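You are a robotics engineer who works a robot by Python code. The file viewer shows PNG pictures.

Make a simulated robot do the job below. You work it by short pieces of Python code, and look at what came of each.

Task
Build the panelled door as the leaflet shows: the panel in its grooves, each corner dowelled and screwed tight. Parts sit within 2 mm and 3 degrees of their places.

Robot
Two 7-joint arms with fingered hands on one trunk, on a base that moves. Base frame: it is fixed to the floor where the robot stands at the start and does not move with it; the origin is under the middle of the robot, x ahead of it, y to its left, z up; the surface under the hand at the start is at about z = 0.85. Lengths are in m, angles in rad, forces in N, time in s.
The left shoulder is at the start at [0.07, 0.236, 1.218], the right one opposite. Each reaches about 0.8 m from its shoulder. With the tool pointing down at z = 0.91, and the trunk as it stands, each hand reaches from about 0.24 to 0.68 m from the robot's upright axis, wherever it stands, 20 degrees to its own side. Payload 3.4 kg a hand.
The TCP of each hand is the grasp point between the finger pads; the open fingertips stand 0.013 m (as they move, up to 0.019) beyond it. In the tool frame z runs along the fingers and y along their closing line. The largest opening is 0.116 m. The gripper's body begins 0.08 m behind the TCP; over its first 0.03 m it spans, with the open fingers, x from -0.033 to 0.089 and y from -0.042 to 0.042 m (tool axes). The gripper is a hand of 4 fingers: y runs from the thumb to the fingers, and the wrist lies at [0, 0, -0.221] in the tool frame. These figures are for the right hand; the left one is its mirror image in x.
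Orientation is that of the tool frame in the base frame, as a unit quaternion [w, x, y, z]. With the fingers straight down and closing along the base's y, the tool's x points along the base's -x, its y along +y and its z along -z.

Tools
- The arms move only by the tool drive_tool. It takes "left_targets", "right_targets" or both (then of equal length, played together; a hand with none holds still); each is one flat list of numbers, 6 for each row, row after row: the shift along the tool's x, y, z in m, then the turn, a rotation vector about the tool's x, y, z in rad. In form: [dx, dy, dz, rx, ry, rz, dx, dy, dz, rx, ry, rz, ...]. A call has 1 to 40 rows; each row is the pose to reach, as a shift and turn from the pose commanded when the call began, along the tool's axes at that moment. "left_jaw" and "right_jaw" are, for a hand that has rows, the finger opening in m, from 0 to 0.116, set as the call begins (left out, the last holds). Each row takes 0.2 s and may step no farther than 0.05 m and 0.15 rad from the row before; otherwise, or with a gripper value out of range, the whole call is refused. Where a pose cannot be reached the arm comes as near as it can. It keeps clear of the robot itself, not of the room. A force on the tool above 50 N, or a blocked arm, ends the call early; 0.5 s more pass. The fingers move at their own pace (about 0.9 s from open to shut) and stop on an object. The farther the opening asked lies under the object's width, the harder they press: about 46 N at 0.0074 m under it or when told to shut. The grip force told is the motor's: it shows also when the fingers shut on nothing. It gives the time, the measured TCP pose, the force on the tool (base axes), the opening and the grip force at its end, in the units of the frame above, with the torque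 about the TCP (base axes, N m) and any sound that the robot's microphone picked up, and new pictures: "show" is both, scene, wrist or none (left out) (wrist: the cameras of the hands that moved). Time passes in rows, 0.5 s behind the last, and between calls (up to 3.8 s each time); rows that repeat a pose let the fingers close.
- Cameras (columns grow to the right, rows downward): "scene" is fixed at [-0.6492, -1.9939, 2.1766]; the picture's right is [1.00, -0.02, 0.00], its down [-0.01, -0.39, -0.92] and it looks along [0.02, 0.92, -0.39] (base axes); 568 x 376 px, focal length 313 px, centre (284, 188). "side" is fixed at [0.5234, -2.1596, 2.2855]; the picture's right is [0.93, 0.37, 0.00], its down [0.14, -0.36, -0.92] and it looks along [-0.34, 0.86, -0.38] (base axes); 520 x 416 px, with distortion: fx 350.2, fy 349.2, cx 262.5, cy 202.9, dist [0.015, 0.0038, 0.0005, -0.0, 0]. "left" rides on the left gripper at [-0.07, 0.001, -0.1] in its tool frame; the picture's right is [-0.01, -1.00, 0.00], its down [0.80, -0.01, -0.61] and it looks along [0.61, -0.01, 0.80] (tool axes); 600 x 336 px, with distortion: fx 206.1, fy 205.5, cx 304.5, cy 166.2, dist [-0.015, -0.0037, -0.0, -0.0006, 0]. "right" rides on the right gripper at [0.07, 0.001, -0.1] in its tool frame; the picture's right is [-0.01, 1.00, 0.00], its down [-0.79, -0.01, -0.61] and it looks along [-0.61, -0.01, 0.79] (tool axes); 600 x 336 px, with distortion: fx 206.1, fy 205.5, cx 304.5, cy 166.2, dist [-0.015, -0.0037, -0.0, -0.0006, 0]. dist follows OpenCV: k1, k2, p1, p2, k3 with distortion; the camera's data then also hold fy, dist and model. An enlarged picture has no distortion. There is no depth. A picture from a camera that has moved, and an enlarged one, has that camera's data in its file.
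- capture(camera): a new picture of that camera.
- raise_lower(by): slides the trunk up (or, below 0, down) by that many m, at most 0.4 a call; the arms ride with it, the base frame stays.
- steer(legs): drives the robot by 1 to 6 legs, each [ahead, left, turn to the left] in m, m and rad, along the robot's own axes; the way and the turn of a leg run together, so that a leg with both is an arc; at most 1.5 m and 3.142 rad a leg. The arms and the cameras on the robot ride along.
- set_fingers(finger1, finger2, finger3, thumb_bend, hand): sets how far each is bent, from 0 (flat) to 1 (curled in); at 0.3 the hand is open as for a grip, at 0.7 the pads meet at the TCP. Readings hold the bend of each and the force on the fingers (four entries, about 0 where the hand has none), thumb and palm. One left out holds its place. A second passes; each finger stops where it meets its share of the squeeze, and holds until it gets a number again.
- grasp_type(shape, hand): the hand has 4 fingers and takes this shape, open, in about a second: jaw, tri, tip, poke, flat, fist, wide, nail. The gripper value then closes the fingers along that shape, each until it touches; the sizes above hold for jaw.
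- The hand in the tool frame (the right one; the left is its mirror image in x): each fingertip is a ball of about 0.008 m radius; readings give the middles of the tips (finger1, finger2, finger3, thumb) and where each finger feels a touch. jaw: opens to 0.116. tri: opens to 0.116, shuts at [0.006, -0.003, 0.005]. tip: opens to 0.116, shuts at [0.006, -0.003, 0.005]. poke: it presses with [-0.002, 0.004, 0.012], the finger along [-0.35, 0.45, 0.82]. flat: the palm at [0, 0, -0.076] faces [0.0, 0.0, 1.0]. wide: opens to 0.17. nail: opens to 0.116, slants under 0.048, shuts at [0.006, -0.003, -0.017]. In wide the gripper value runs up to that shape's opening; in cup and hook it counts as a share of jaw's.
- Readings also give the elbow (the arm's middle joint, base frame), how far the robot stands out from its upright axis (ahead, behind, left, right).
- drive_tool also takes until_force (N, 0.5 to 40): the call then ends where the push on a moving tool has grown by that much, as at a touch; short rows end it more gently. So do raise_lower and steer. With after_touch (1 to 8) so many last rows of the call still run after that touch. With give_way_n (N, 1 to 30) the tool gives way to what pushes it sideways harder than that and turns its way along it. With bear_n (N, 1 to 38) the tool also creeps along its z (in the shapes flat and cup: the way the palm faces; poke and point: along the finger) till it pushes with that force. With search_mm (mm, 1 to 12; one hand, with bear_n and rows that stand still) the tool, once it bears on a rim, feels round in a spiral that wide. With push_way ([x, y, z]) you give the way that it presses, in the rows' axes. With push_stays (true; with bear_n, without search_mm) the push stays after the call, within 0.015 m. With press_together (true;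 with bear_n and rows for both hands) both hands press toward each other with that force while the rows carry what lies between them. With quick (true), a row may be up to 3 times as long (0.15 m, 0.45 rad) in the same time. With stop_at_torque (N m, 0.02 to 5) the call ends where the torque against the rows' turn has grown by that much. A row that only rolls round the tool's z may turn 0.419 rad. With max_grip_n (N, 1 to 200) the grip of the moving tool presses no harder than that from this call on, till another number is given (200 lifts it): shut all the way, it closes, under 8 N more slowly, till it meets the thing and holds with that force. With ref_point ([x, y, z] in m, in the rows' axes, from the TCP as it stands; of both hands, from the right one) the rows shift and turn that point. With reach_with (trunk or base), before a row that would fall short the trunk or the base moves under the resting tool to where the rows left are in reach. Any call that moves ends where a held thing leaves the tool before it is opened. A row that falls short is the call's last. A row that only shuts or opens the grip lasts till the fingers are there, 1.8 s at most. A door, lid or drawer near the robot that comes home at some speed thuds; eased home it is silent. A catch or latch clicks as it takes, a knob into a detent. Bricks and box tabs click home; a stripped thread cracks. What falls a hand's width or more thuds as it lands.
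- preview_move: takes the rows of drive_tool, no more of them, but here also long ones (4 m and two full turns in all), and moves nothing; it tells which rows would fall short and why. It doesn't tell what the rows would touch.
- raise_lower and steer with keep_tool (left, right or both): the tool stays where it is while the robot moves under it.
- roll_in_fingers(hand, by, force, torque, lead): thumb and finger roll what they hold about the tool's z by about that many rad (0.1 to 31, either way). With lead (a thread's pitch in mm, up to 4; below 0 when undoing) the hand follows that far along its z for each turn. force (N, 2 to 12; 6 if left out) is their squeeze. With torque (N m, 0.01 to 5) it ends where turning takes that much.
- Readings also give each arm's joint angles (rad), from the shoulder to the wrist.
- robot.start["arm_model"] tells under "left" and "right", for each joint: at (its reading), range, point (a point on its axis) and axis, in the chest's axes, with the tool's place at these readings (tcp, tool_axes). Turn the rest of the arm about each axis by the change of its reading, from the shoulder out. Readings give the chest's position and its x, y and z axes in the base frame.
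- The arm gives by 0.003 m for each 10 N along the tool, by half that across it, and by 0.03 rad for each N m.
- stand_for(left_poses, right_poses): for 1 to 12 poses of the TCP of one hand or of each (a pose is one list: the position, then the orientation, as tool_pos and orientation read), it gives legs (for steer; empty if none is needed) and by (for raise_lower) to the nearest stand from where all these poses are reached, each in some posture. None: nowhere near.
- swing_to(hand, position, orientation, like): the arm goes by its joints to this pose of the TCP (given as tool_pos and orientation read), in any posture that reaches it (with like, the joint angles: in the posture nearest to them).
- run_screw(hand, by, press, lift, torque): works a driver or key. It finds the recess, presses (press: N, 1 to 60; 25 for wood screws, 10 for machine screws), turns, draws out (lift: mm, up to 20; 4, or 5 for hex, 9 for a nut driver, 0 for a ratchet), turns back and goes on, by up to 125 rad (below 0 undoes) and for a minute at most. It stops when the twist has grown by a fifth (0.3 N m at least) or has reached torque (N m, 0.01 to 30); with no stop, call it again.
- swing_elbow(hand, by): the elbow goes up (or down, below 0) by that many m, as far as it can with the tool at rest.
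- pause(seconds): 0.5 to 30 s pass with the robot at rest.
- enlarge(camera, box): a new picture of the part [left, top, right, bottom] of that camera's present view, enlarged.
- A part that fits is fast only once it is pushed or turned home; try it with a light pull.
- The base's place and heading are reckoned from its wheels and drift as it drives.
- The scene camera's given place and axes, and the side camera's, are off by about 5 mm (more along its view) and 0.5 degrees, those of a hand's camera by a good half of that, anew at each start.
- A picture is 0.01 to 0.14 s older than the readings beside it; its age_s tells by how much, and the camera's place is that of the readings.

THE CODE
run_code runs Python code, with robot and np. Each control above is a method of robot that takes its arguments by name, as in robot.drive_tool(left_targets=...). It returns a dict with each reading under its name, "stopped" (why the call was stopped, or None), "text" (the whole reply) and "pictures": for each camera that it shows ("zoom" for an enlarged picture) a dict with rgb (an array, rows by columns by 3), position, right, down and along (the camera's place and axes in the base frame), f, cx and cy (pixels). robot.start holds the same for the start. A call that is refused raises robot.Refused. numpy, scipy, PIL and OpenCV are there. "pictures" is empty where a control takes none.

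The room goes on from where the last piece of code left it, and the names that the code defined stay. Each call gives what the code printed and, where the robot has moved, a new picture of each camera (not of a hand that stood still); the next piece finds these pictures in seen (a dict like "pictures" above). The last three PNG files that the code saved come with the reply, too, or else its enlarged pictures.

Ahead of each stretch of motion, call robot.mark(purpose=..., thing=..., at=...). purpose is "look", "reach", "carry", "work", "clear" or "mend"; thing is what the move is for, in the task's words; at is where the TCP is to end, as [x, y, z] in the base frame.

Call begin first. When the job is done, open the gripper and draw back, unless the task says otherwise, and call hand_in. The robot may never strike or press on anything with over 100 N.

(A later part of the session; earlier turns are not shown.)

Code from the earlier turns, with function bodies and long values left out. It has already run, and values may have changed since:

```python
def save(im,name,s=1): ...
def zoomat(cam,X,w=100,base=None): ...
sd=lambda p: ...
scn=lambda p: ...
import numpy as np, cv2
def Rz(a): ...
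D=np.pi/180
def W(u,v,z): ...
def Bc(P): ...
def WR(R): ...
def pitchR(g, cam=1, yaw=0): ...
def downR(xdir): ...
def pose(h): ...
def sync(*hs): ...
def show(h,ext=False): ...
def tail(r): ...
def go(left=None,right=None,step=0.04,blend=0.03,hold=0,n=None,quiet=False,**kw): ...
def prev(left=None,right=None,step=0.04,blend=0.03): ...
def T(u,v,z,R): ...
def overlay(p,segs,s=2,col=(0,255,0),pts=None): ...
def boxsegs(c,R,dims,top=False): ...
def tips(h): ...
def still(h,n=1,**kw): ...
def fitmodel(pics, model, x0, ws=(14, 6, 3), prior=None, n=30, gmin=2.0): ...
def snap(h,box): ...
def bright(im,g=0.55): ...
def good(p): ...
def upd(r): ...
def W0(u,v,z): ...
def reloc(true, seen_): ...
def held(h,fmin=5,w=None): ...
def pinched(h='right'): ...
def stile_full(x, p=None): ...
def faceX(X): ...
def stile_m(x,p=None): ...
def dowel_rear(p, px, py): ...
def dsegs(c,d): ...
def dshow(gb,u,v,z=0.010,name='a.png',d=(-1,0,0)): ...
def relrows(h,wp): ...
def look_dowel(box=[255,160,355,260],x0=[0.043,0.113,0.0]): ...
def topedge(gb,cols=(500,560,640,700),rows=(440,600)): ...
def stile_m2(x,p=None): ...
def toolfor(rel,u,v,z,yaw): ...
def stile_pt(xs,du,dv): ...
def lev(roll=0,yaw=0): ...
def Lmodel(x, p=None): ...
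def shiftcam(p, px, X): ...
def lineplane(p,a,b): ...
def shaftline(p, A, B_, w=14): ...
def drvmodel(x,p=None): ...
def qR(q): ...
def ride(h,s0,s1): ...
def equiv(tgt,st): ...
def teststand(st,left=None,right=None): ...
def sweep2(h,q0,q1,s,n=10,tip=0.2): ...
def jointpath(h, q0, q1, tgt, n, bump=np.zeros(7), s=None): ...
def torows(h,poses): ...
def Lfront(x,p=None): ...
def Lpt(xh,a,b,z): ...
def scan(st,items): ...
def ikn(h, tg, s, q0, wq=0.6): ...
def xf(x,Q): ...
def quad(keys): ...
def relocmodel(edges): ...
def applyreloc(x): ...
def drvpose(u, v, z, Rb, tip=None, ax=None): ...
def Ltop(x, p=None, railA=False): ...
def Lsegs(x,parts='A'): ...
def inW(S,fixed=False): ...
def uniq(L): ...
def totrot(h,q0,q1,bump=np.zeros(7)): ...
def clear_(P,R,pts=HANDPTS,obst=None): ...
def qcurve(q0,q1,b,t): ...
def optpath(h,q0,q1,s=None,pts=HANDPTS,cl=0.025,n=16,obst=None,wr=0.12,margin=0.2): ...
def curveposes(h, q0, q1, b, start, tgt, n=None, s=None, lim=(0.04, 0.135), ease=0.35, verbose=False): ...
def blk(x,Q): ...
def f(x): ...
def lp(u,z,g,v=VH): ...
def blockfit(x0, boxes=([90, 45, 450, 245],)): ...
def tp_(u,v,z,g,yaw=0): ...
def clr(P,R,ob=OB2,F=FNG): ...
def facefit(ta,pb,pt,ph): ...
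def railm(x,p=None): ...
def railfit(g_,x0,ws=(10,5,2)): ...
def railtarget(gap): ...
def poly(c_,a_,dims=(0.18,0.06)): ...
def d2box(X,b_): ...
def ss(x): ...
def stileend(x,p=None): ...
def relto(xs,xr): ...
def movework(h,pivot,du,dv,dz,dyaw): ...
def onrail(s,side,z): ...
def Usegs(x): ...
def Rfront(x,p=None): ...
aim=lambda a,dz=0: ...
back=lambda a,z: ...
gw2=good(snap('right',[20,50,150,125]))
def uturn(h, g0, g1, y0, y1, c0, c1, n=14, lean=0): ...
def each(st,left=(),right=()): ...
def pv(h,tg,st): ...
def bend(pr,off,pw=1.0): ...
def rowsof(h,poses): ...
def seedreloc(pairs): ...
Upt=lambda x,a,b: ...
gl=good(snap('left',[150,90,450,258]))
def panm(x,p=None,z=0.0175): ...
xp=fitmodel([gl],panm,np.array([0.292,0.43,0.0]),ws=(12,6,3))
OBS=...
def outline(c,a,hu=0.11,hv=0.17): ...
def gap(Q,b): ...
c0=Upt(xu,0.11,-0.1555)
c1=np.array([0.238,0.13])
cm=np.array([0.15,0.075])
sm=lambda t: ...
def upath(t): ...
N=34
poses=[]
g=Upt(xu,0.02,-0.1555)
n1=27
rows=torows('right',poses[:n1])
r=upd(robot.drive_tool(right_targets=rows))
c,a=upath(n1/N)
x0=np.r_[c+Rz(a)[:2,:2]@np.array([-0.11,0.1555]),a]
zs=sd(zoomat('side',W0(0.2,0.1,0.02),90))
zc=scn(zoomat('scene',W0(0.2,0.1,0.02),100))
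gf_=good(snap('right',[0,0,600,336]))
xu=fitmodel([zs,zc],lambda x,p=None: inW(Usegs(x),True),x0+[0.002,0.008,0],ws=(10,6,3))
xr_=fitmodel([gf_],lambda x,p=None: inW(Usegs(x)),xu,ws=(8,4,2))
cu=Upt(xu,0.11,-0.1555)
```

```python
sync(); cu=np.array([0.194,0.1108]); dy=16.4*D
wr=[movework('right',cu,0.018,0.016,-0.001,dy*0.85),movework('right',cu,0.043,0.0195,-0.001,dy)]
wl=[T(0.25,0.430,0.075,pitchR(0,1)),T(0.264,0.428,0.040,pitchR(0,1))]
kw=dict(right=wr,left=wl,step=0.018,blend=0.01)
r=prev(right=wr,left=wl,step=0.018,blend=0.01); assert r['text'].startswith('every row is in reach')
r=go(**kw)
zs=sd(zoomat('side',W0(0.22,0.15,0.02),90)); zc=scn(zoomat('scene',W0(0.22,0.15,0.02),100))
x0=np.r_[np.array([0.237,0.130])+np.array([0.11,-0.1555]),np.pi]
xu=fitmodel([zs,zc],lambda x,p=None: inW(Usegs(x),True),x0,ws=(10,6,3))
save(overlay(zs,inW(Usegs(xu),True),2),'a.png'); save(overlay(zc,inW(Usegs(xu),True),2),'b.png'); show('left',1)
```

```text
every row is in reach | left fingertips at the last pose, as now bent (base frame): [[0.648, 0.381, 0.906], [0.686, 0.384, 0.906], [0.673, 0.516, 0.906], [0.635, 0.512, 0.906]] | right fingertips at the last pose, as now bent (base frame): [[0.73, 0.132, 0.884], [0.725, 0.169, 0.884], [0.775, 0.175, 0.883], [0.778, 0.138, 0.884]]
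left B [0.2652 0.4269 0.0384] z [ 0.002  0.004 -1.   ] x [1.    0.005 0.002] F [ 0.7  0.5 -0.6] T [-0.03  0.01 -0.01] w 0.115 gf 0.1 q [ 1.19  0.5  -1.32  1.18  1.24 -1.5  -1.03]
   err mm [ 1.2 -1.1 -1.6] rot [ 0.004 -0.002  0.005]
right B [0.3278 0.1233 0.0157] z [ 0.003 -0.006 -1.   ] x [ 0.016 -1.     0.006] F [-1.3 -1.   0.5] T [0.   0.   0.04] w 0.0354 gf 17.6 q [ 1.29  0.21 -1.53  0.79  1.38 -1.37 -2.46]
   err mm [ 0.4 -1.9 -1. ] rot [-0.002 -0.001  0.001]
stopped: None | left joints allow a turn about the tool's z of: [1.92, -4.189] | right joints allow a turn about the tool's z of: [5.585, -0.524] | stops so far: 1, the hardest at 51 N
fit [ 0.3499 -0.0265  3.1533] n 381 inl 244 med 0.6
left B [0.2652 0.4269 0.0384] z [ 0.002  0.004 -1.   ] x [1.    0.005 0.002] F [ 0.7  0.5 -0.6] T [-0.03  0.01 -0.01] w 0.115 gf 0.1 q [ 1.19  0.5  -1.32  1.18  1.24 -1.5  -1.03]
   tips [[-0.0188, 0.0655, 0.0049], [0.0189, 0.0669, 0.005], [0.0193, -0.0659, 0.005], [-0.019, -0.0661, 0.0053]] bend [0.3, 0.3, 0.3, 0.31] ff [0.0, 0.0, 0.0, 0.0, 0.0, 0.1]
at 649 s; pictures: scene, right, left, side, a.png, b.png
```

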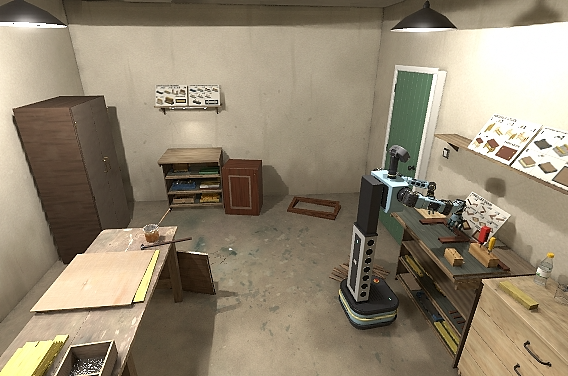

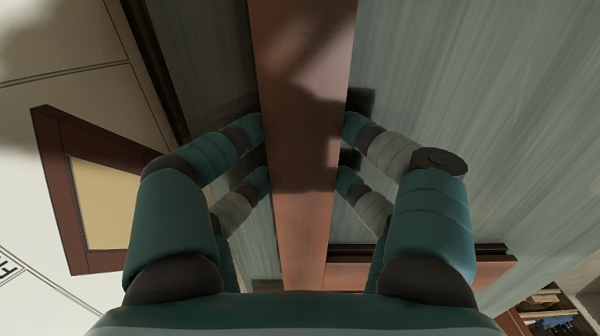

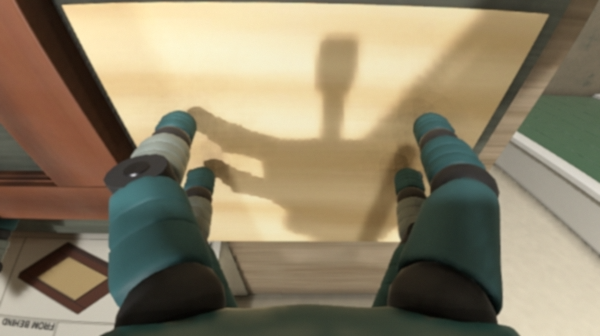

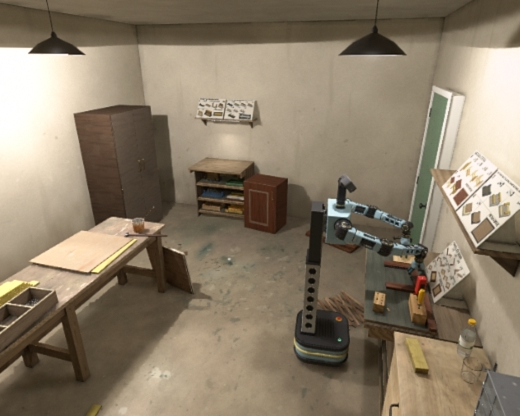

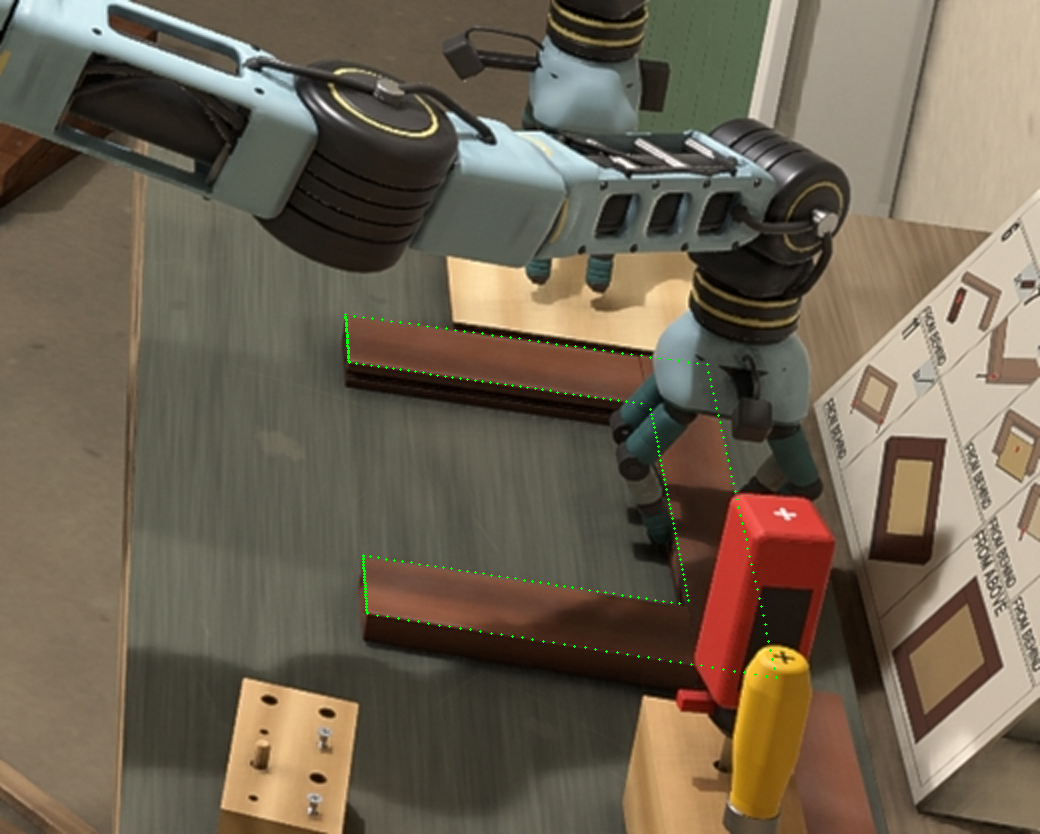

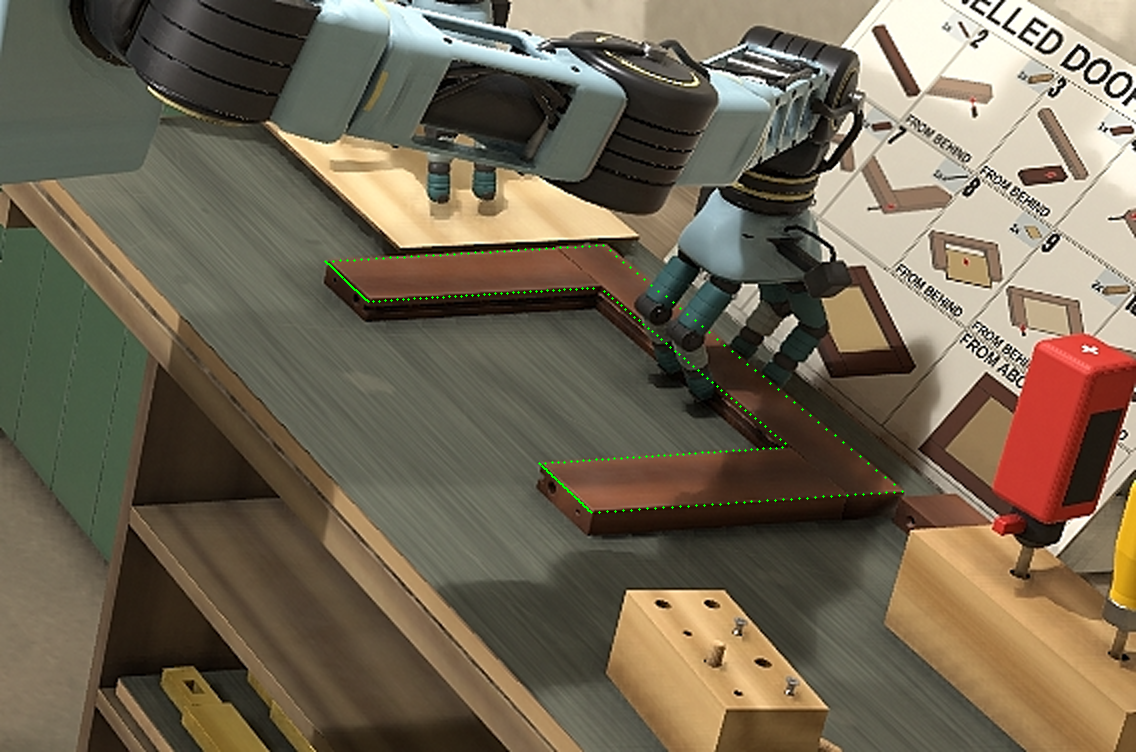

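```python
robot.mark(purpose='reach',thing='panel',at=list(W(0.264,0.428,0.03)))
sync('left')
r=upd(robot.drive_tool(left_targets=relrows('left',[(0,0,-0.003*(i+1)) for i in range(5)]),until_force=3.5)); sync('left'); show('left',1); print(r['stopped'])
robot.mark(purpose='carry',thing='panel, drawn off its pad to the front edge',at=list(W(0.0,0.13,0.017)))
r=upd(robot.drive_tool(left_targets=relrows('left',[(-0.008*(i+1),0,0) for i in range(5)]),bear_n=4.5)); sync('left'); show('left',1); print(tail(r))
zs=sd(zoomat('side',W0(0.25,0.36,0.02),50)); zc=scn(zoomat('scene',W0(0.25,0.38,0.02),55))
save(zs,'a.png',2); save(zc,'b.png',2)
```

```text
left B [0.2644 0.4258 0.0261] z [ 0.002  0.002 -1.   ] x [1.    0.005 0.002] F [0.7 0.2 2.8] T [-0.02 -0.01 -0.02] w 0.1149 gf 0.1 q [ 1.17  0.49 -1.32  1.16  1.22 -1.47 -1.03]
   tips [[-0.0187, 0.0665, 0.0036], [0.0189, 0.0669, 0.005], [0.0193, -0.0659, 0.005], [-0.0184, -0.0655, 0.0041]] bend [0.3, 0.3, 0.3, 0.31] ff [1.0, 0.8, 0.7, 0.0, 0.4, 0.0]
None
left B [0.2242 0.426  0.0274] z [ 0.004  0.002 -1.   ] x [1.    0.003 0.004] F [ 2.  -0.7  4.5] T [-0.01 -0.02  0.  ] w 0.1158 gf 0.1 q [ 1.12  0.63 -1.32  1.42  1.21 -1.49 -0.92]
   tips [[-0.0187, 0.0658, 0.0048], [0.0187, 0.0674, 0.0045], [0.0193, -0.0659, 0.005], [-0.0177, -0.0665, 0.0058]] bend [0.3, 0.29, 0.3, 0.19] ff [1.2, 1.1, 0.7, 0.0, 1.8, 0.1]
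left joints allow a turn about the tool's z of: [2.094, -4.712] | stops so far: 1, the hardest at 51 N
at 652 s; pictures: scene, left, side, a.png, b.png
```

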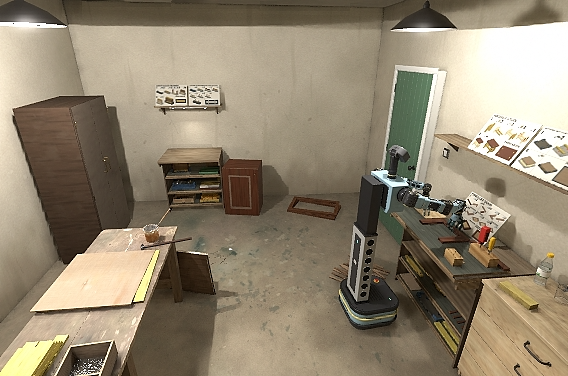

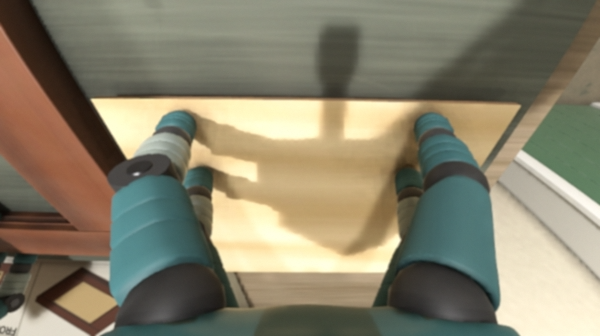

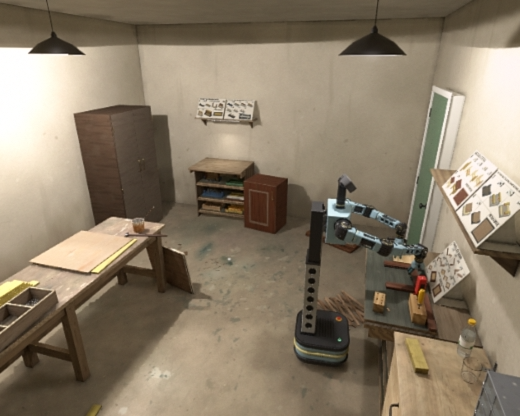

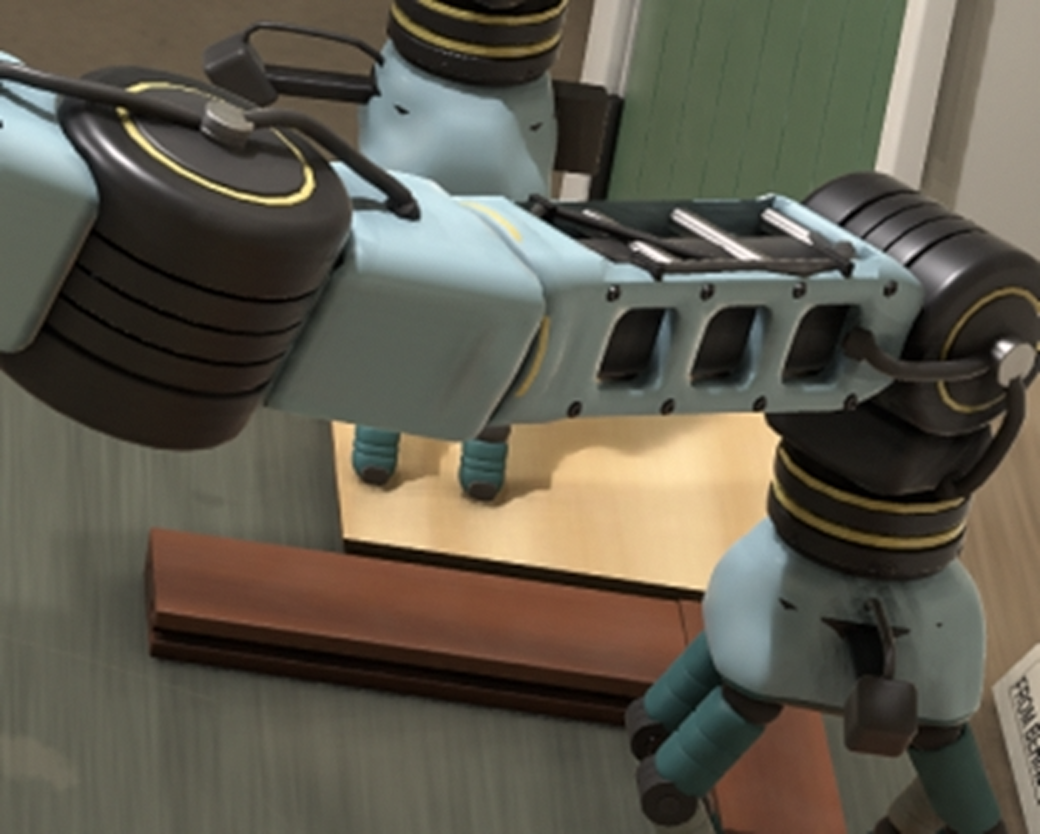

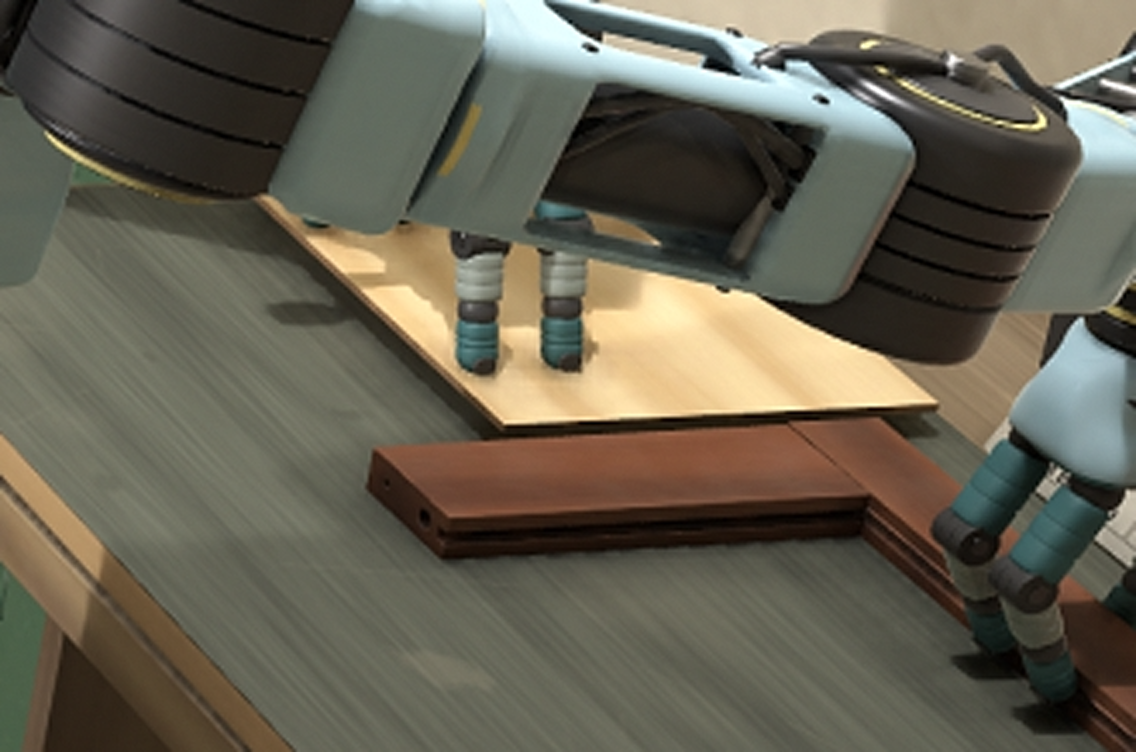

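```python
tp=tips('left'); print([Bc(t).round(4) for t in tp])
X=W0(*Bc(tp[0]))
zc=scn(zoomat('scene',W0(0.225,0.36,0.025),14)); save(bright(zc,0.7),'a.png',2)
zs=sd(zoomat('side',W0(0.225,0.36,0.025),12)); save(bright(zs,0.7),'b.png',2)
save(bright(snap('left',[130,90,230,200]),0.8),'c.png',2)
gl=good(snap('left',[0,0,600,336])); xp=fitmodel([gl],panm,xp,ws=(8,4,2))
```

```text
[array([0.2057, 0.3602, 0.0224]), array([0.2431, 0.3587, 0.0229]), array([0.2433, 0.492 , 0.0226]), array([0.2063, 0.4925, 0.0216])]
fit [ 0.2881  0.4252 -0.0017] n 57 inl 39 med 0.32
at 652 s; pictures: a.png, b.png, c.png
```

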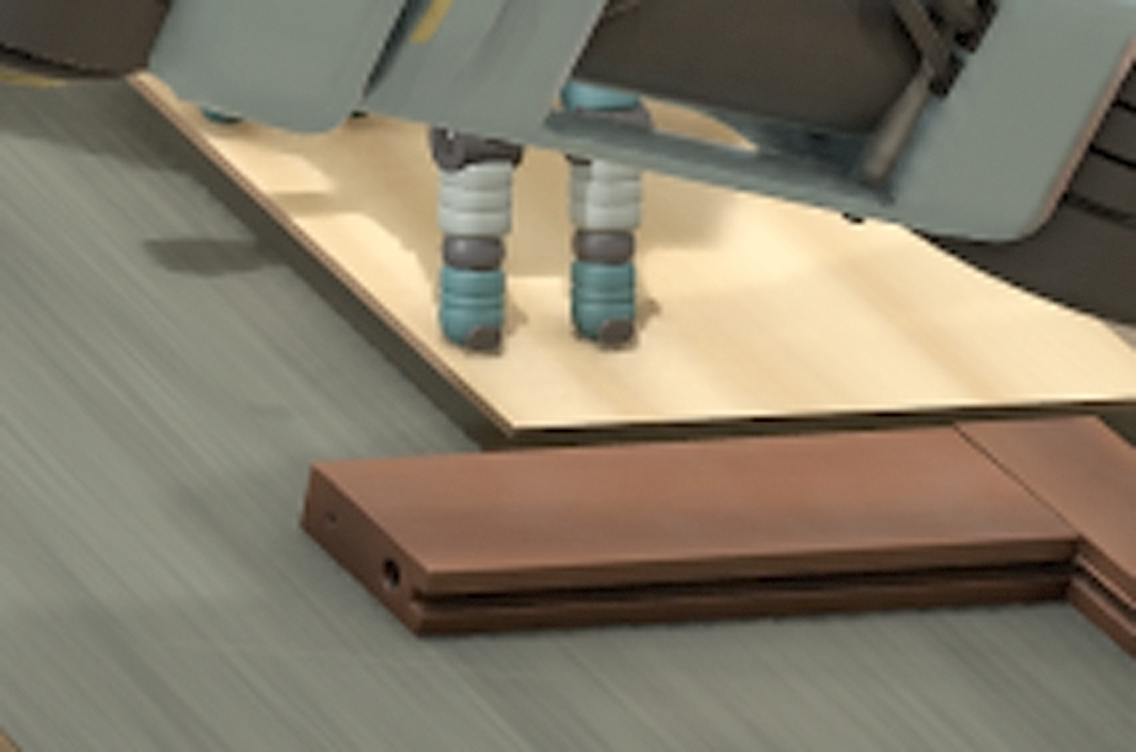

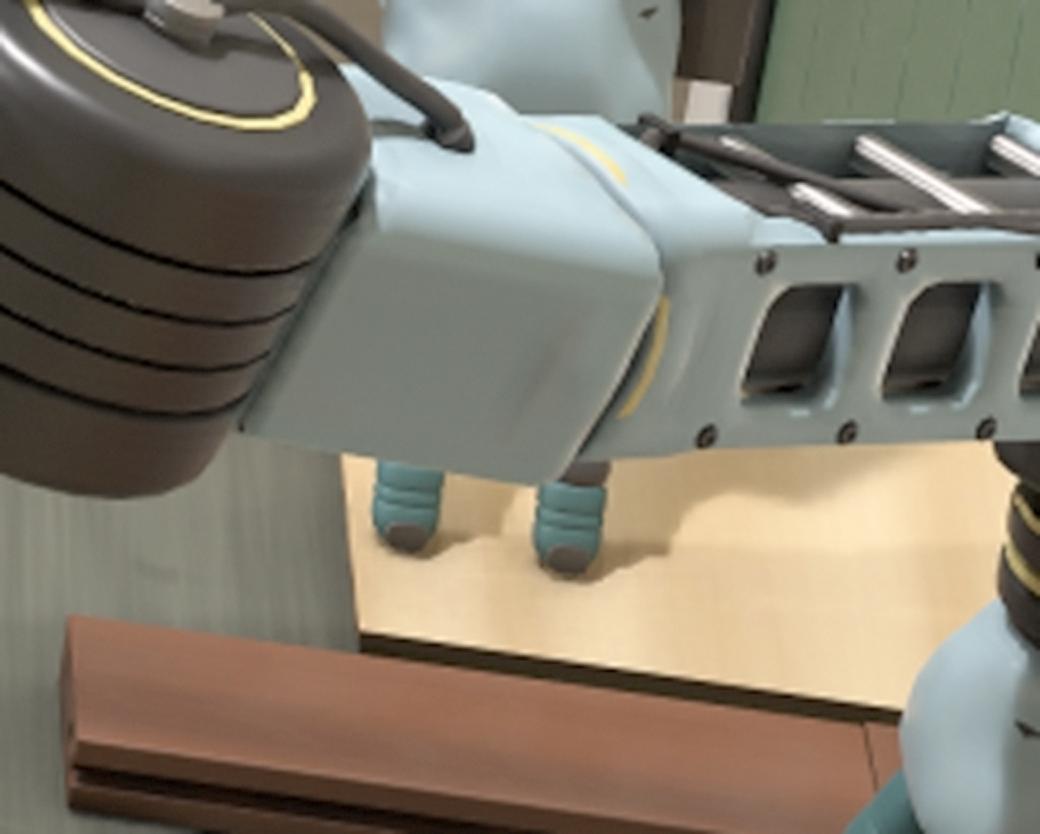

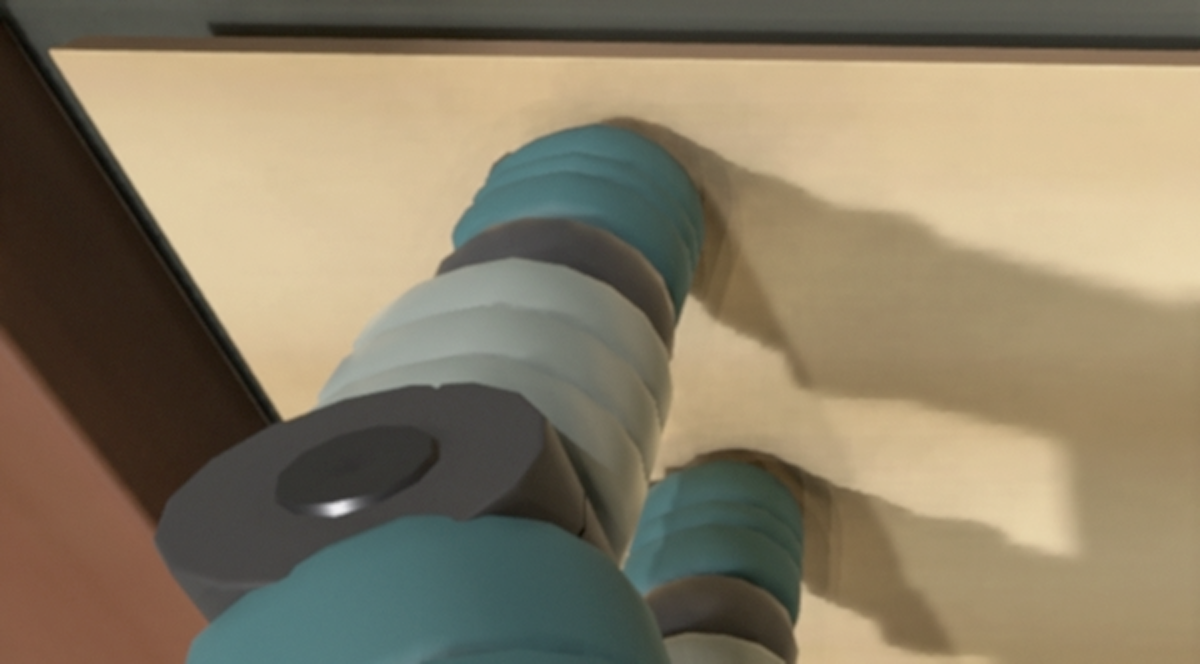

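```python
robot.mark(purpose='mend',thing='panel: fingertips slid, take it with the finger pads',at=list(W(0.275,0.426,0.011)))
r=go(left=[T(0.232,0.426,0.036,pitchR(0,1)),T(0.275,0.426,0.036,pitchR(0,1))],step=0.02,blend=0.008)
r=upd(robot.grasp_type(shape='wide',hand='left')); sync('left'); show('left',1)
zc=scn(zoomat('scene',W0(0.27,0.34,0.04),20)); save(bright(zc,0.7),'a.png',2)
save(snap('left',[0,0,600,336]),'b.png',2)
```

```text
left B [0.2765 0.4292 0.0321] z [-0.008  0.    -1.   ] x [ 1.    -0.003 -0.008] F [-1.6 -0.6  0.2] T [ 0.05 -0.03 -0.01] w 0.1148 gf 0.0 q [ 1.19  0.44 -1.3   1.07  1.23 -1.49 -1.09]
   err mm [ 1.5  3.2 -3.9] rot [ 0.     0.008 -0.003]
stopped: None | left joints allow a turn about the tool's z of: [1.92, -4.189] | stops so far: 1, the hardest at 51 N
left B [0.2765 0.4291 0.0321] z [-0.004  0.    -1.   ] x [ 1.    -0.005 -0.004] F [0.7 0.  0.2] T [ 0.04  0.02 -0.01] w 0.1692 gf 0.1 q [ 1.19  0.45 -1.3   1.08  1.22 -1.49 -1.09]
   tips [[-0.0187, 0.0933, -0.0132], [0.0192, 0.0937, -0.0126], [0.0191, -0.0927, -0.0126], [-0.0174, -0.0953, -0.0133]] bend [0.0, 0.0, 0.0, 0.0] ff [0.1, 0.0, 0.1, 0.0, 0.0, 0.0]
at 654 s; pictures: scene, left, side, a.png, b.png
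```

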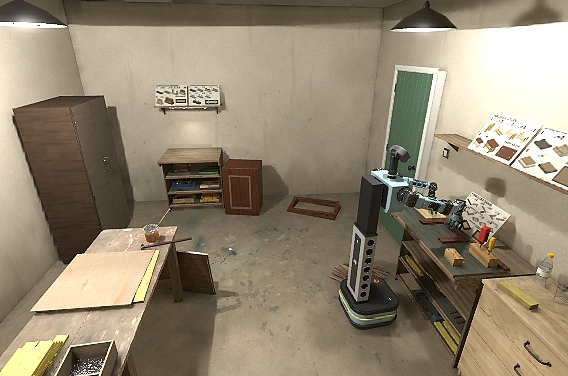

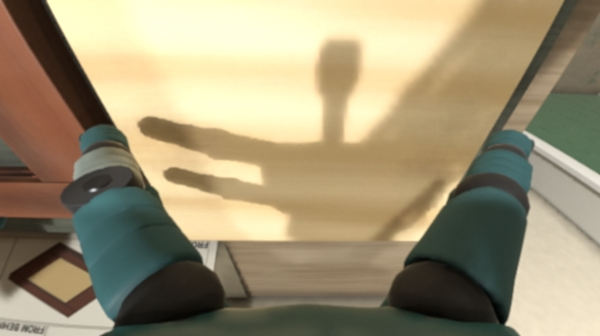

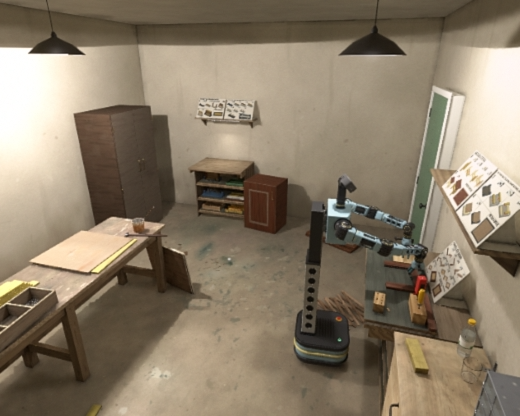

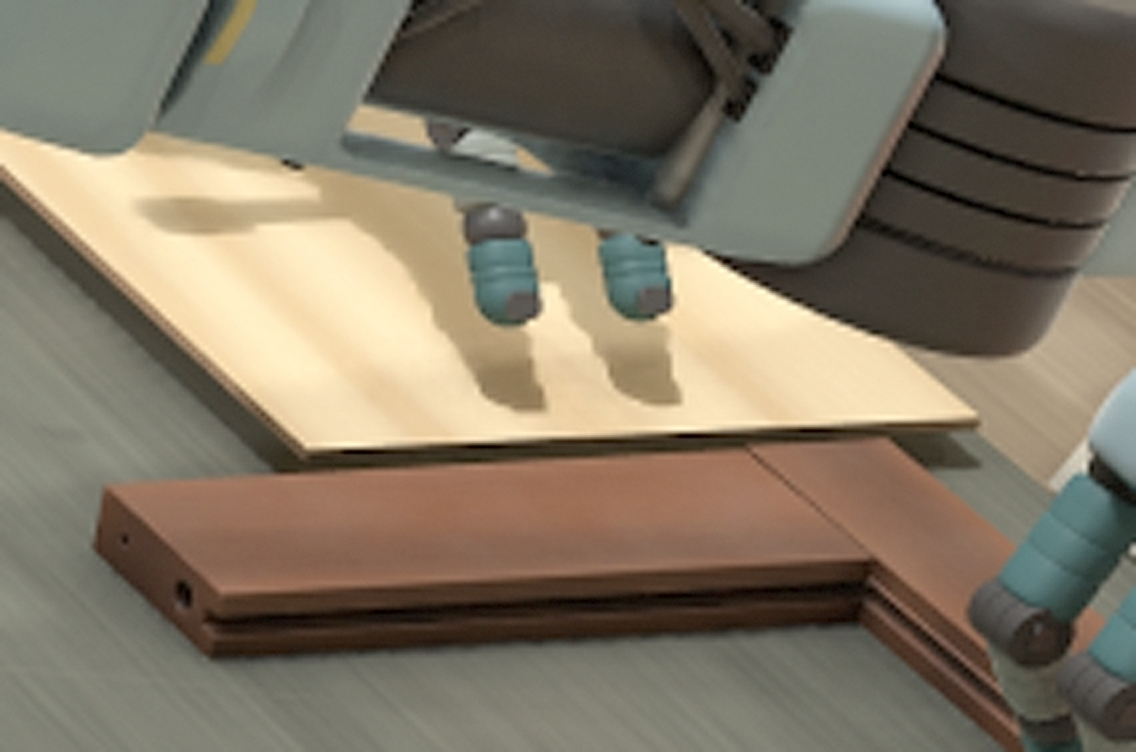

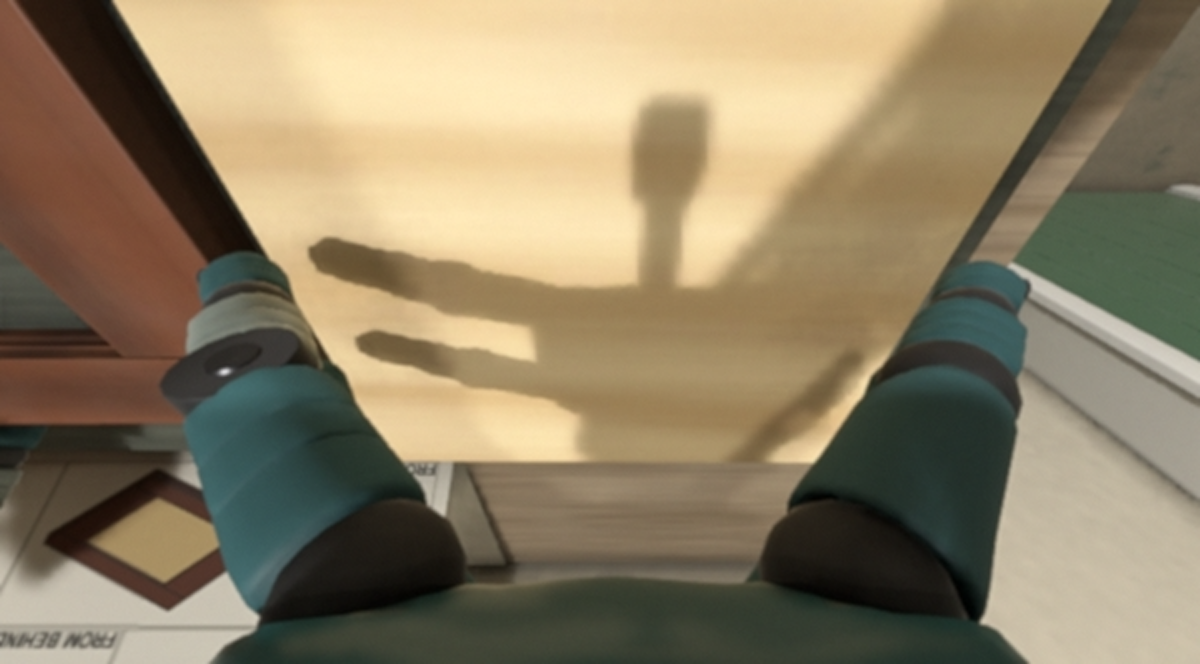

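```python
sync('left')
r=upd(robot.drive_tool(left_targets=relrows('left',[(0,-0.001,-0.0035*(i+1)) for i in range(7)]),until_force=4)); sync('left'); show('left',1); print(r['stopped'])
robot.mark(purpose='carry',thing='panel, drawn off its pad to the front edge',at=list(W(0.0,0.13,0.0)))
r=upd(robot.drive_tool(left_targets=relrows('left',[(-0.006*(i+1),0,0) for i in range(5)]),bear_n=5)); sync('left'); show('left',1); print(tail(r))
zc=scn(zoomat('scene',W0(0.25,0.38,0.02),55)); save(zc,'b.png',2)
gl=good(snap('left',[0,0,600,336])); save(overlay(gl,panm(xp),2),'a.png')
```

```text
left B [0.2753 0.425  0.0093] z [-0.006  0.    -1.   ] x [ 1.    -0.005 -0.006] F [-0.6  0.3  0.1] T [-0.03  0.01  0.02] w 0.17 gf 0.0 q [ 1.16  0.42 -1.31  1.03  1.2  -1.45 -1.1 ]
   tips [[-0.0187, 0.0935, -0.0129], [0.0193, 0.0935, -0.0132], [0.0194, -0.0935, -0.0131], [-0.0174, -0.0953, -0.0133]] bend [0.0, 0.0, 0.0, 0.0] ff [0.1, 0.2, 0.1, 0.0, 0.0, 0.1]
None
left B [0.2454 0.4253 0.0085] z [-0.002  0.    -1.   ] x [ 1.    -0.005 -0.002] F [ 1.8 -0.6  4.4] T [ 0.03 -0.01  0.01] w 0.1698 gf 0.1 q [ 1.11  0.53 -1.31  1.24  1.19 -1.46 -1.  ]
   tips [[-0.0186, 0.0951, -0.0134], [0.0189, 0.0944, -0.0135], [0.0191, -0.0941, -0.0139], [-0.0196, -0.0946, -0.0143]] bend [0.0, 0.0, 0.0, 0.0] ff [1.1, 1.4, 1.7, 0.1, 0.8, 0.0]
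left joints allow a turn about the tool's z of: [1.92, -4.712] | stops so far: 1, the hardest at 51 N
at 657 s; pictures: scene, left, side, b.png, a.png
```

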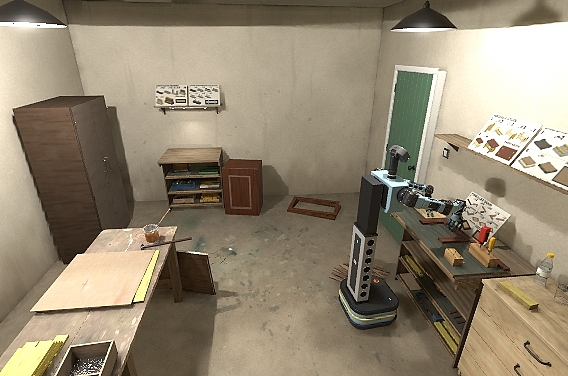

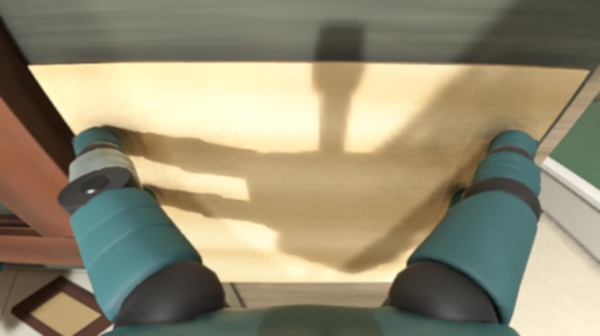

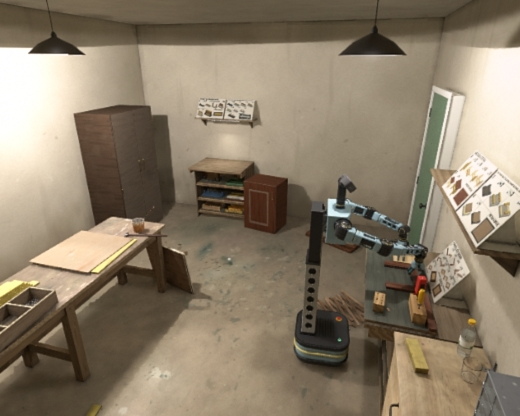

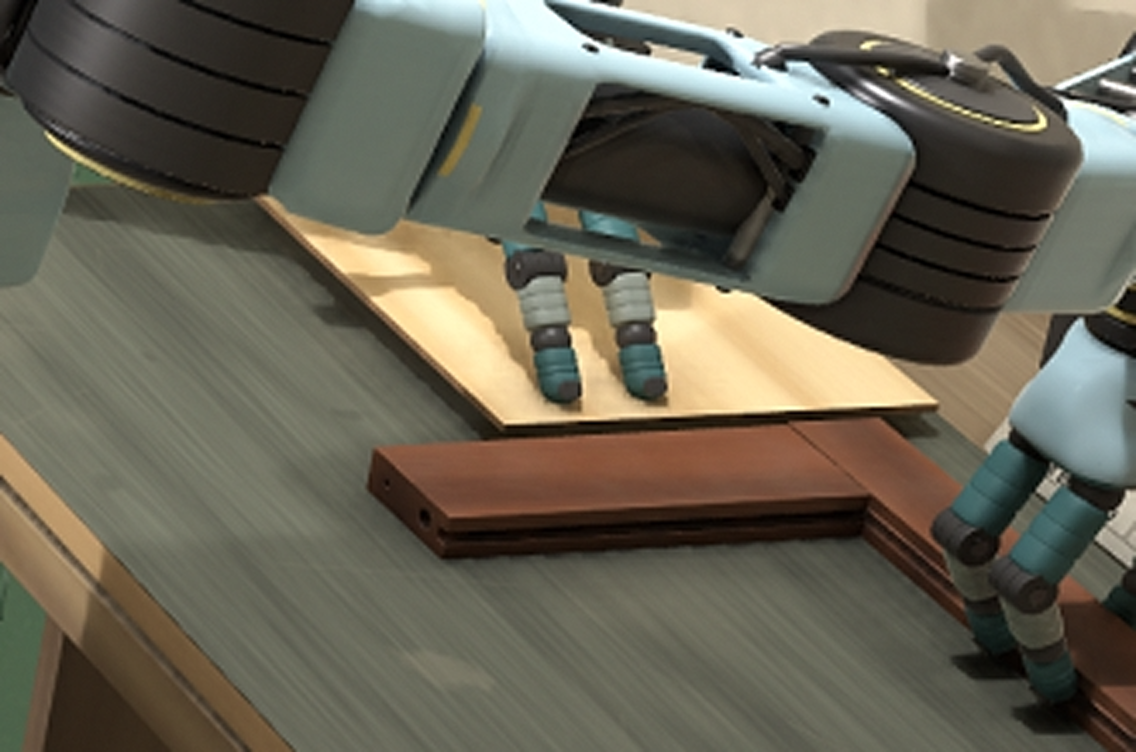

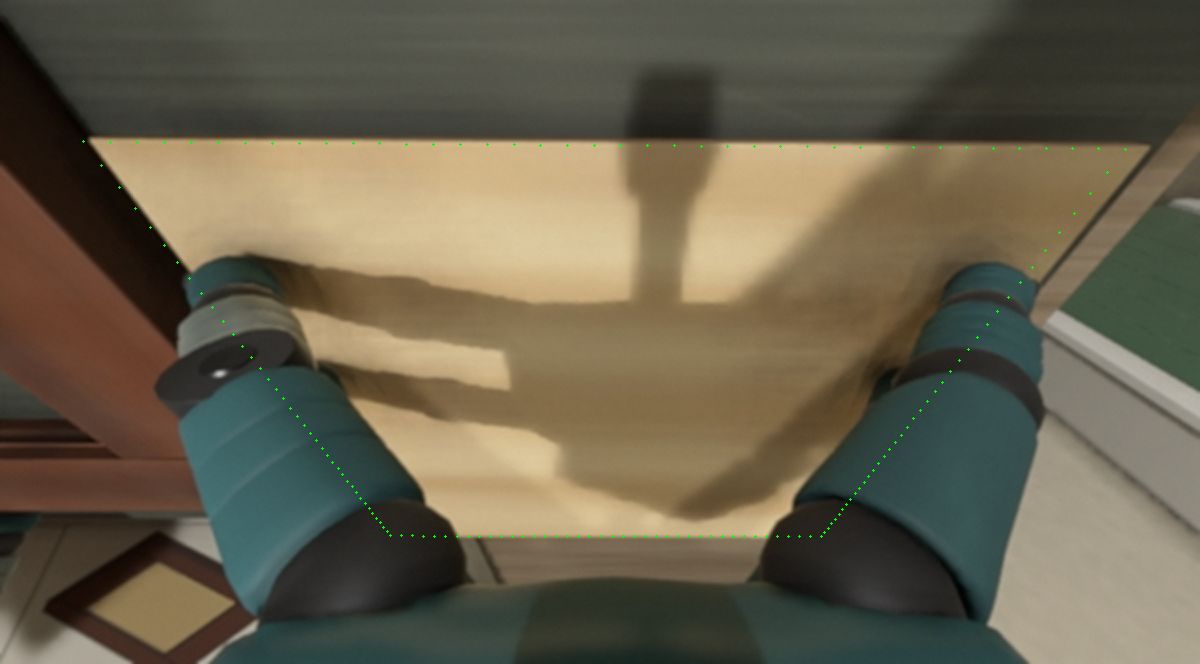

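```python
save(bright(gw2,0.6),'a.png',2)
zs=sd(zoomat('side',W0(0.29,0.33,0.01),36)); save(bright(zs,0.6),'b.png',2)
zc=scn(zoomat('scene',W0(0.29,0.33,0.01),44)); save(bright(zc,0.6),'c.png',2)
print(gw2['position'],gw2['rgb'].shape)
```

```text
[ 0.1827 -0.1236  0.9535] (332, 600, 3)
at 657 s; pictures: a.png, b.png, c.png
```

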